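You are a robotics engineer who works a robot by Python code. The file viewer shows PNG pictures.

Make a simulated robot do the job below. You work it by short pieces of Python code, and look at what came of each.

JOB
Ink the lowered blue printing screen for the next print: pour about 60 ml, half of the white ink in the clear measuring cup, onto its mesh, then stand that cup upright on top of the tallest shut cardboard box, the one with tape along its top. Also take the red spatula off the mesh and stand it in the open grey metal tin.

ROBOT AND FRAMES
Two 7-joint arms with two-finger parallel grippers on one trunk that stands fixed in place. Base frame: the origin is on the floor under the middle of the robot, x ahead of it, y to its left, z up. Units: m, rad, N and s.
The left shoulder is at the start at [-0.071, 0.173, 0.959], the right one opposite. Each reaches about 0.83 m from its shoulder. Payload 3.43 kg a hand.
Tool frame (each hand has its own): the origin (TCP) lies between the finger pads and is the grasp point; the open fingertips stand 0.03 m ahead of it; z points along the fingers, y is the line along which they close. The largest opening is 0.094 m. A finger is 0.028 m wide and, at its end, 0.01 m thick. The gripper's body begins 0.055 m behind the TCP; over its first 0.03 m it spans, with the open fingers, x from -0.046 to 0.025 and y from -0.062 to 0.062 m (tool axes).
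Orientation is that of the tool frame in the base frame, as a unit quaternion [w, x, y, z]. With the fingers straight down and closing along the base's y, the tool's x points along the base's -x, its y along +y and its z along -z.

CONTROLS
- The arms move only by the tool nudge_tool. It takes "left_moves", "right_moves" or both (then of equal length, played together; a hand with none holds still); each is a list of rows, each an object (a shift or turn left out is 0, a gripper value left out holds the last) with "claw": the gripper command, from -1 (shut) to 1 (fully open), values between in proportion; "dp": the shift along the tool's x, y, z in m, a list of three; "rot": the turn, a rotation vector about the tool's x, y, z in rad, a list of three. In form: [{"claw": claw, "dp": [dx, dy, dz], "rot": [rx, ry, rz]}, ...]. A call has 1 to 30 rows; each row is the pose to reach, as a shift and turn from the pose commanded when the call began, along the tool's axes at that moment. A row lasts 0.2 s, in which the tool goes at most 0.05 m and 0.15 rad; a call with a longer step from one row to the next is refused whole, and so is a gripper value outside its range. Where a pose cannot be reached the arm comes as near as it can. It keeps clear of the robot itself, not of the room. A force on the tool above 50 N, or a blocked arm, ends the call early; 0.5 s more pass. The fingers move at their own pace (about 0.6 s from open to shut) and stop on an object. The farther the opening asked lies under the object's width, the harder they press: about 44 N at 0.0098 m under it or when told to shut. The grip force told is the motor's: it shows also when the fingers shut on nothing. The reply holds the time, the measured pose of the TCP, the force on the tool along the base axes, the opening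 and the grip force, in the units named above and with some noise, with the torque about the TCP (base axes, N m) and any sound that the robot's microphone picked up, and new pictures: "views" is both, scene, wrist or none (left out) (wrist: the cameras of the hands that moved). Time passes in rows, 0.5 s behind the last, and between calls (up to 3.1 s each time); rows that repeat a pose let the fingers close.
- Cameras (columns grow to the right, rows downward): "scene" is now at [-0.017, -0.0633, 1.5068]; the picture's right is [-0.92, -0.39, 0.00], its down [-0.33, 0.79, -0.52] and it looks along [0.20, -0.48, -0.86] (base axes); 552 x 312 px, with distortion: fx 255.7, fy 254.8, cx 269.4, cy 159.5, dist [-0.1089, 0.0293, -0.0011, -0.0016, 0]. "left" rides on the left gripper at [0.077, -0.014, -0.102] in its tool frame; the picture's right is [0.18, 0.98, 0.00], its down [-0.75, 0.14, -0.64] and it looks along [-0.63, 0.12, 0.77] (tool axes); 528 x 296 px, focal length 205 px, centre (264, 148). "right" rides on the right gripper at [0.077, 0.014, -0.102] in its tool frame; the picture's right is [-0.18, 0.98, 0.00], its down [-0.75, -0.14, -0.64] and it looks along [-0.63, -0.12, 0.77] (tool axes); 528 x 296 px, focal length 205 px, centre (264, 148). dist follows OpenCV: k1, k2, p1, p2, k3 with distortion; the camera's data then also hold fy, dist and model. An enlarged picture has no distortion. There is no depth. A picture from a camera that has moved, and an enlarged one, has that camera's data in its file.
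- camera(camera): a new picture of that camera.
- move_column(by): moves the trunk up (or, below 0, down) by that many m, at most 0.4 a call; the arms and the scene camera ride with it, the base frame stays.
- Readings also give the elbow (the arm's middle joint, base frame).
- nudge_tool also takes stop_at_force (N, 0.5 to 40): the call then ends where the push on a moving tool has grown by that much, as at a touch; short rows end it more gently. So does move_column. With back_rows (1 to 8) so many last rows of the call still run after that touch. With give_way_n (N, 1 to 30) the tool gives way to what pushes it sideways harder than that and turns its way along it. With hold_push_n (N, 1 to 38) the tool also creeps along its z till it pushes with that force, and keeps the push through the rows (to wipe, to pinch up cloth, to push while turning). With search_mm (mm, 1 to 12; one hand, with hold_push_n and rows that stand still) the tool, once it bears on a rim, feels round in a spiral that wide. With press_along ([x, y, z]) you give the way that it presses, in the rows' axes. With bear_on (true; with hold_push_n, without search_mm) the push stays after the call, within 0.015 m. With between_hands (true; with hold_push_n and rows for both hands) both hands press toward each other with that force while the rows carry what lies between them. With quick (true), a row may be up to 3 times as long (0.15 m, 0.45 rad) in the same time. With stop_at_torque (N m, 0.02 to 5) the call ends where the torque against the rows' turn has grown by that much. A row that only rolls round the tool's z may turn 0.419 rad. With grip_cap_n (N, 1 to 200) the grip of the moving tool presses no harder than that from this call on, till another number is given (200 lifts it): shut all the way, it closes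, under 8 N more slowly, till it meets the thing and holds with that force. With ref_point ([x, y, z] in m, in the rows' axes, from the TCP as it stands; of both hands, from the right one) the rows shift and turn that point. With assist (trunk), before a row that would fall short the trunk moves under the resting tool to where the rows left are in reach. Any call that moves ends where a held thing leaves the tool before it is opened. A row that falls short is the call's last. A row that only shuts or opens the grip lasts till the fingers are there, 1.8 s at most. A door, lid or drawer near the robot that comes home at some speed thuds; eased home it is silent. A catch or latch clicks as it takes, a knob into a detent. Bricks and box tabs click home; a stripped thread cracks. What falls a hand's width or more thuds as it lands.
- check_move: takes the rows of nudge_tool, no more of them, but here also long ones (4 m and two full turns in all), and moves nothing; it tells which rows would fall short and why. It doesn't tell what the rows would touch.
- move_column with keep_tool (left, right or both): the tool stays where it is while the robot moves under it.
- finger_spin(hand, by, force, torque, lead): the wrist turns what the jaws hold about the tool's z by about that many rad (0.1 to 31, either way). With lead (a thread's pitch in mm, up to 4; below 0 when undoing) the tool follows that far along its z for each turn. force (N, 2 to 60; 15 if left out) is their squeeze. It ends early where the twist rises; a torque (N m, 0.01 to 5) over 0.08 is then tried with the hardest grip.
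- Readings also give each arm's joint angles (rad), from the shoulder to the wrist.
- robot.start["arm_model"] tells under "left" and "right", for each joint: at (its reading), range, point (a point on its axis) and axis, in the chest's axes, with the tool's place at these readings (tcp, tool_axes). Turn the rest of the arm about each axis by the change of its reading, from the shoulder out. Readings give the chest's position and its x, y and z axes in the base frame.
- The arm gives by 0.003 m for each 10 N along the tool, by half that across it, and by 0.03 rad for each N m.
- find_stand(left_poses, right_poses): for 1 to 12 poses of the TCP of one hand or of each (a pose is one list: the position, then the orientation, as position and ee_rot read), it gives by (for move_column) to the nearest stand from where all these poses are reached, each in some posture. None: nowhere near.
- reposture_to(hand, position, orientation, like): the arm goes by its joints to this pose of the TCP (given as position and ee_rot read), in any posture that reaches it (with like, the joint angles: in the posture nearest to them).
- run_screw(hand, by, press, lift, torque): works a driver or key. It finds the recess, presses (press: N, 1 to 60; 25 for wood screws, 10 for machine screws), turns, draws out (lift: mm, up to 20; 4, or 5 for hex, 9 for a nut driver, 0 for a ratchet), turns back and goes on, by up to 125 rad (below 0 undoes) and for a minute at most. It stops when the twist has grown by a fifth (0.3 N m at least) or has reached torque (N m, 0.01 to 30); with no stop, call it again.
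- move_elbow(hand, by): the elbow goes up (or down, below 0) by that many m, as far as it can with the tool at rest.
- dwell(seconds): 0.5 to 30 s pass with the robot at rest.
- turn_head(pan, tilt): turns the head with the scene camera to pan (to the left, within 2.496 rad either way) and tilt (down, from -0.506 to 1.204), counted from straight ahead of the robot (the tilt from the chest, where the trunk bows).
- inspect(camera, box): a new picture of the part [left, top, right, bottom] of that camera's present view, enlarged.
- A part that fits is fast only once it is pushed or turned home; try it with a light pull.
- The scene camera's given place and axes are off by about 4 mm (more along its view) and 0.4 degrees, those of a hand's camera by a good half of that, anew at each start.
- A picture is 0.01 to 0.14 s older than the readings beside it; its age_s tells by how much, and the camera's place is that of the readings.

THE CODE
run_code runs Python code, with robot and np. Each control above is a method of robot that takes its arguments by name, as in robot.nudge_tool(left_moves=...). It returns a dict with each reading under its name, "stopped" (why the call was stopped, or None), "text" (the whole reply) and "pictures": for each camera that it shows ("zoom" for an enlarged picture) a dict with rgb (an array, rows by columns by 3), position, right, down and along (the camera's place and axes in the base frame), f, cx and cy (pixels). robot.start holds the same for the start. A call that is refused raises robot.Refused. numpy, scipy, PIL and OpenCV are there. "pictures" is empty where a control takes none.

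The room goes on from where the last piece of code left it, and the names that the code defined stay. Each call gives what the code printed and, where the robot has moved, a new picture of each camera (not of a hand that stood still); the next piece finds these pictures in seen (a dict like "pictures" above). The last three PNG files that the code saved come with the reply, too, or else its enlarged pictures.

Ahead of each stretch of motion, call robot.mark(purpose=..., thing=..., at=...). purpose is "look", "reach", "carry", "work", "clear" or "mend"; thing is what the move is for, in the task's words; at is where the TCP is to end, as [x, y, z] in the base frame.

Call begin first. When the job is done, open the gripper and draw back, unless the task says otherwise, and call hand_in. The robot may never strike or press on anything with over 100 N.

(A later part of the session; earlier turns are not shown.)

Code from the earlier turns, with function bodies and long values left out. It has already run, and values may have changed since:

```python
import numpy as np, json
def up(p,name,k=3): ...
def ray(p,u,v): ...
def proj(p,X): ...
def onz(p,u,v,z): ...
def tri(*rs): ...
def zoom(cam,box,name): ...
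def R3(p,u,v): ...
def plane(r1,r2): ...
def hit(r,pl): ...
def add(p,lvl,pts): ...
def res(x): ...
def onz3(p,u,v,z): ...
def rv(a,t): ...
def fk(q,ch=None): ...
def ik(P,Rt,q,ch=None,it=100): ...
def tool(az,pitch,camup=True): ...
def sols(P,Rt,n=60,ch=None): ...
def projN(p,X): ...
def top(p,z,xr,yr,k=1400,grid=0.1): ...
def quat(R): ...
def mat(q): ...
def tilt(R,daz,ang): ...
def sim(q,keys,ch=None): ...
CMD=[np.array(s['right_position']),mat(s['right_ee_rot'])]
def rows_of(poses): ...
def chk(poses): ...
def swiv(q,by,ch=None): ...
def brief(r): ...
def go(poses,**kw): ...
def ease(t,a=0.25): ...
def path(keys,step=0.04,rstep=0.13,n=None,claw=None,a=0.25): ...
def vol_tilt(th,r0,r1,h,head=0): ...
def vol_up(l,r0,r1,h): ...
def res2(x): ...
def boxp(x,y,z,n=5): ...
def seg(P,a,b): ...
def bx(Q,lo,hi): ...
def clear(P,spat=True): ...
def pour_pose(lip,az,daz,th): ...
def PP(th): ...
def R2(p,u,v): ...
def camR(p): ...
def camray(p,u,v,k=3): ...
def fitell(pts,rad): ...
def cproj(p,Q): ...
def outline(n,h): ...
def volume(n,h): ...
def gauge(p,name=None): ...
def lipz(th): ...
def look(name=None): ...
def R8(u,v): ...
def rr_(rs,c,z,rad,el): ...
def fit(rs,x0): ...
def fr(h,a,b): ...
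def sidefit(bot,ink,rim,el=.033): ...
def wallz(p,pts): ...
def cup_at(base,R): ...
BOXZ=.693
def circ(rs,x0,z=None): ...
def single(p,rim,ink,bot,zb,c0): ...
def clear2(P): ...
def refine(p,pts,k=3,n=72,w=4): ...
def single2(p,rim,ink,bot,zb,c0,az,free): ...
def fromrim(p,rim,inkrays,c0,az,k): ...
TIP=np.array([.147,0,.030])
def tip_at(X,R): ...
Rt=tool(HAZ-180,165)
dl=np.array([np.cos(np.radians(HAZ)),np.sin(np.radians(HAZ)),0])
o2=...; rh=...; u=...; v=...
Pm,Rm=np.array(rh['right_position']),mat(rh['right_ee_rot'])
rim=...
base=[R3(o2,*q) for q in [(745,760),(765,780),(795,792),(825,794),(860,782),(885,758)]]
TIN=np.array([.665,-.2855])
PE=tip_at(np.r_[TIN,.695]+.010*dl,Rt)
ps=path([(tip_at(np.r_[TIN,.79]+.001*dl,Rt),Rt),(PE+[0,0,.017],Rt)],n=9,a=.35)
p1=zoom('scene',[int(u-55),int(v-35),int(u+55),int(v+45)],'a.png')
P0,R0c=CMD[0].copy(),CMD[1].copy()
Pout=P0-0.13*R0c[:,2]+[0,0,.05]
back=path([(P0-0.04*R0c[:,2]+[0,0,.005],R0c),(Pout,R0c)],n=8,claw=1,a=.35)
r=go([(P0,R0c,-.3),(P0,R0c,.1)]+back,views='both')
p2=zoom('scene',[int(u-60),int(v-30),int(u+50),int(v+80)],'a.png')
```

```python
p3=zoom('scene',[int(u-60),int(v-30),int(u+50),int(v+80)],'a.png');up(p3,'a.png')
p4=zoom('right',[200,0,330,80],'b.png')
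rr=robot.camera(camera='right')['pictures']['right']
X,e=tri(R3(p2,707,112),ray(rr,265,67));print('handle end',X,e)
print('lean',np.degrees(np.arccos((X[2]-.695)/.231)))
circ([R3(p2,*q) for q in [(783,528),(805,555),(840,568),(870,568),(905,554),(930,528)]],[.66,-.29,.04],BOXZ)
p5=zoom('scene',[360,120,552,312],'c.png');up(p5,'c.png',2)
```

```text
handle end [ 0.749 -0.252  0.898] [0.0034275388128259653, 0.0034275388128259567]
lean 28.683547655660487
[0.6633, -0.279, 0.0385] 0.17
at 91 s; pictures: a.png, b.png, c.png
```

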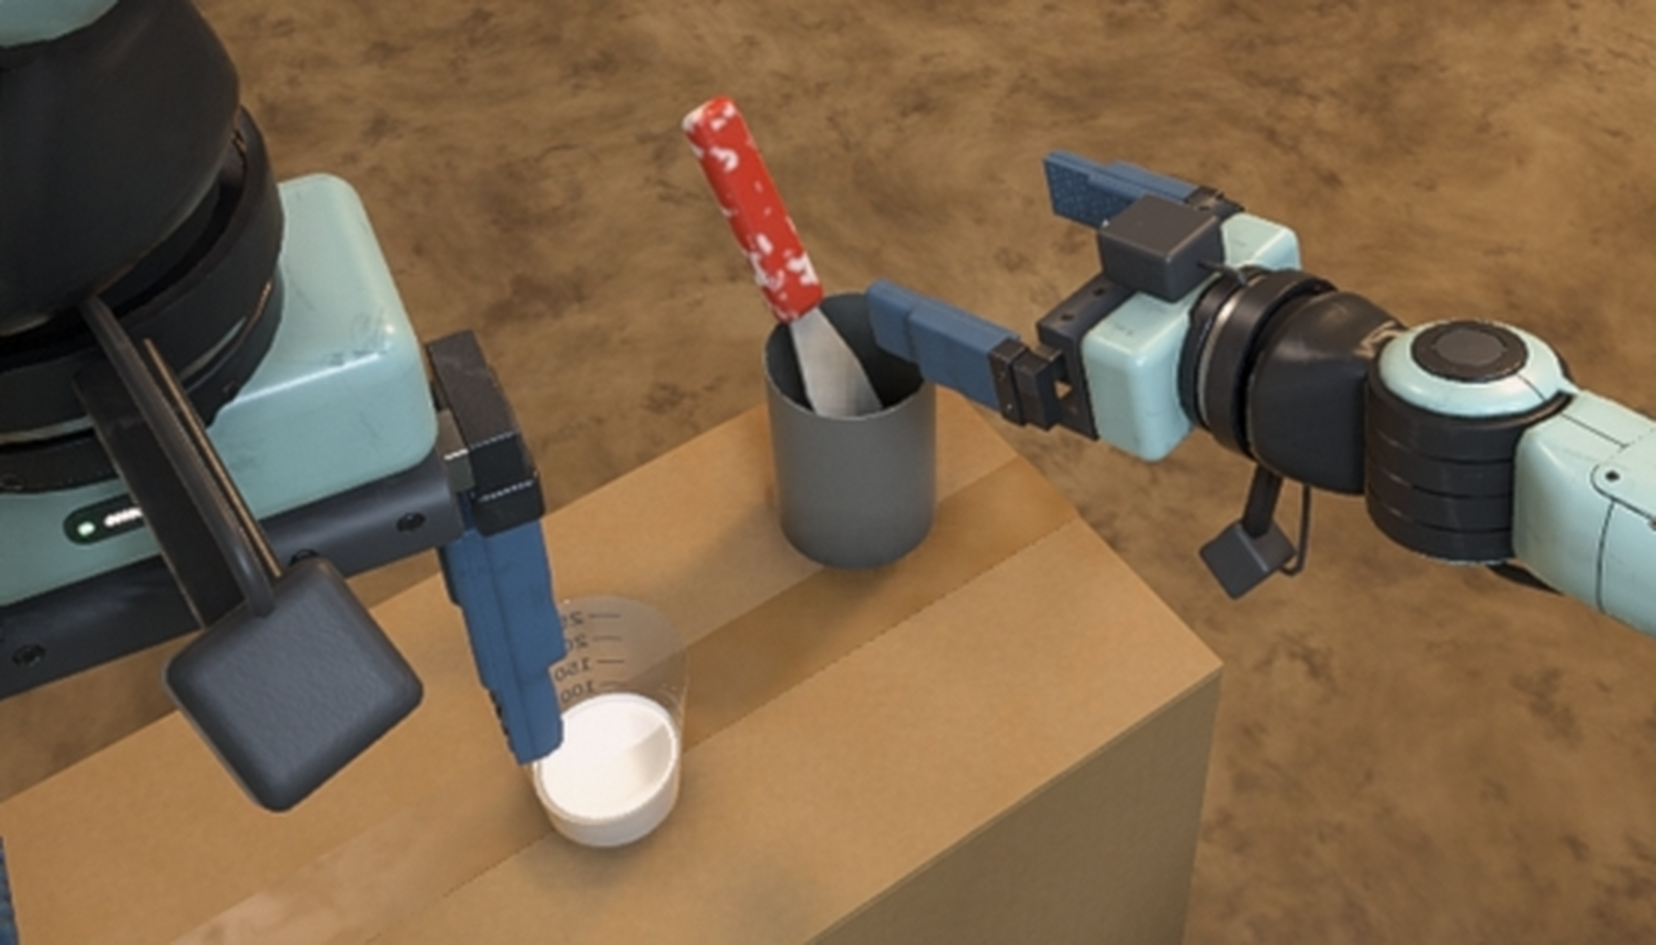

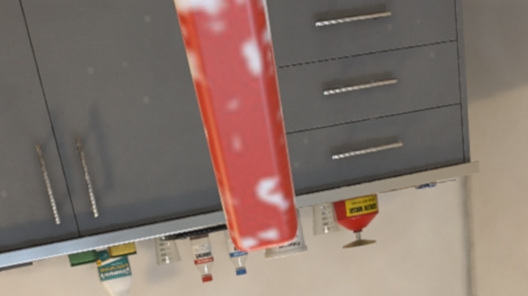

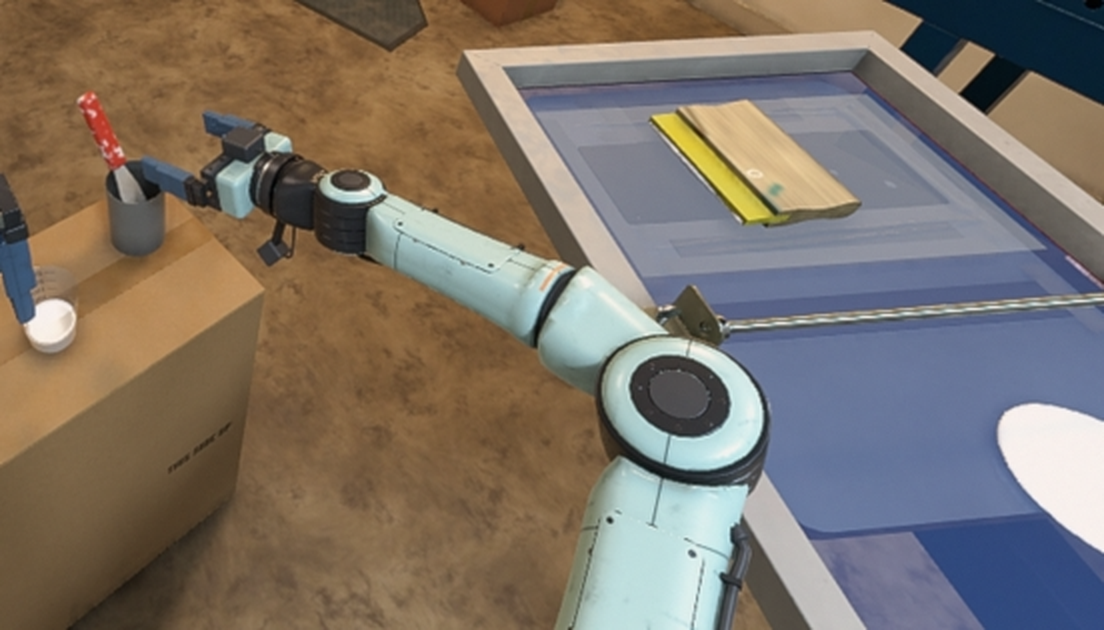

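Request:
hand_in()

```text
Handed in.
```

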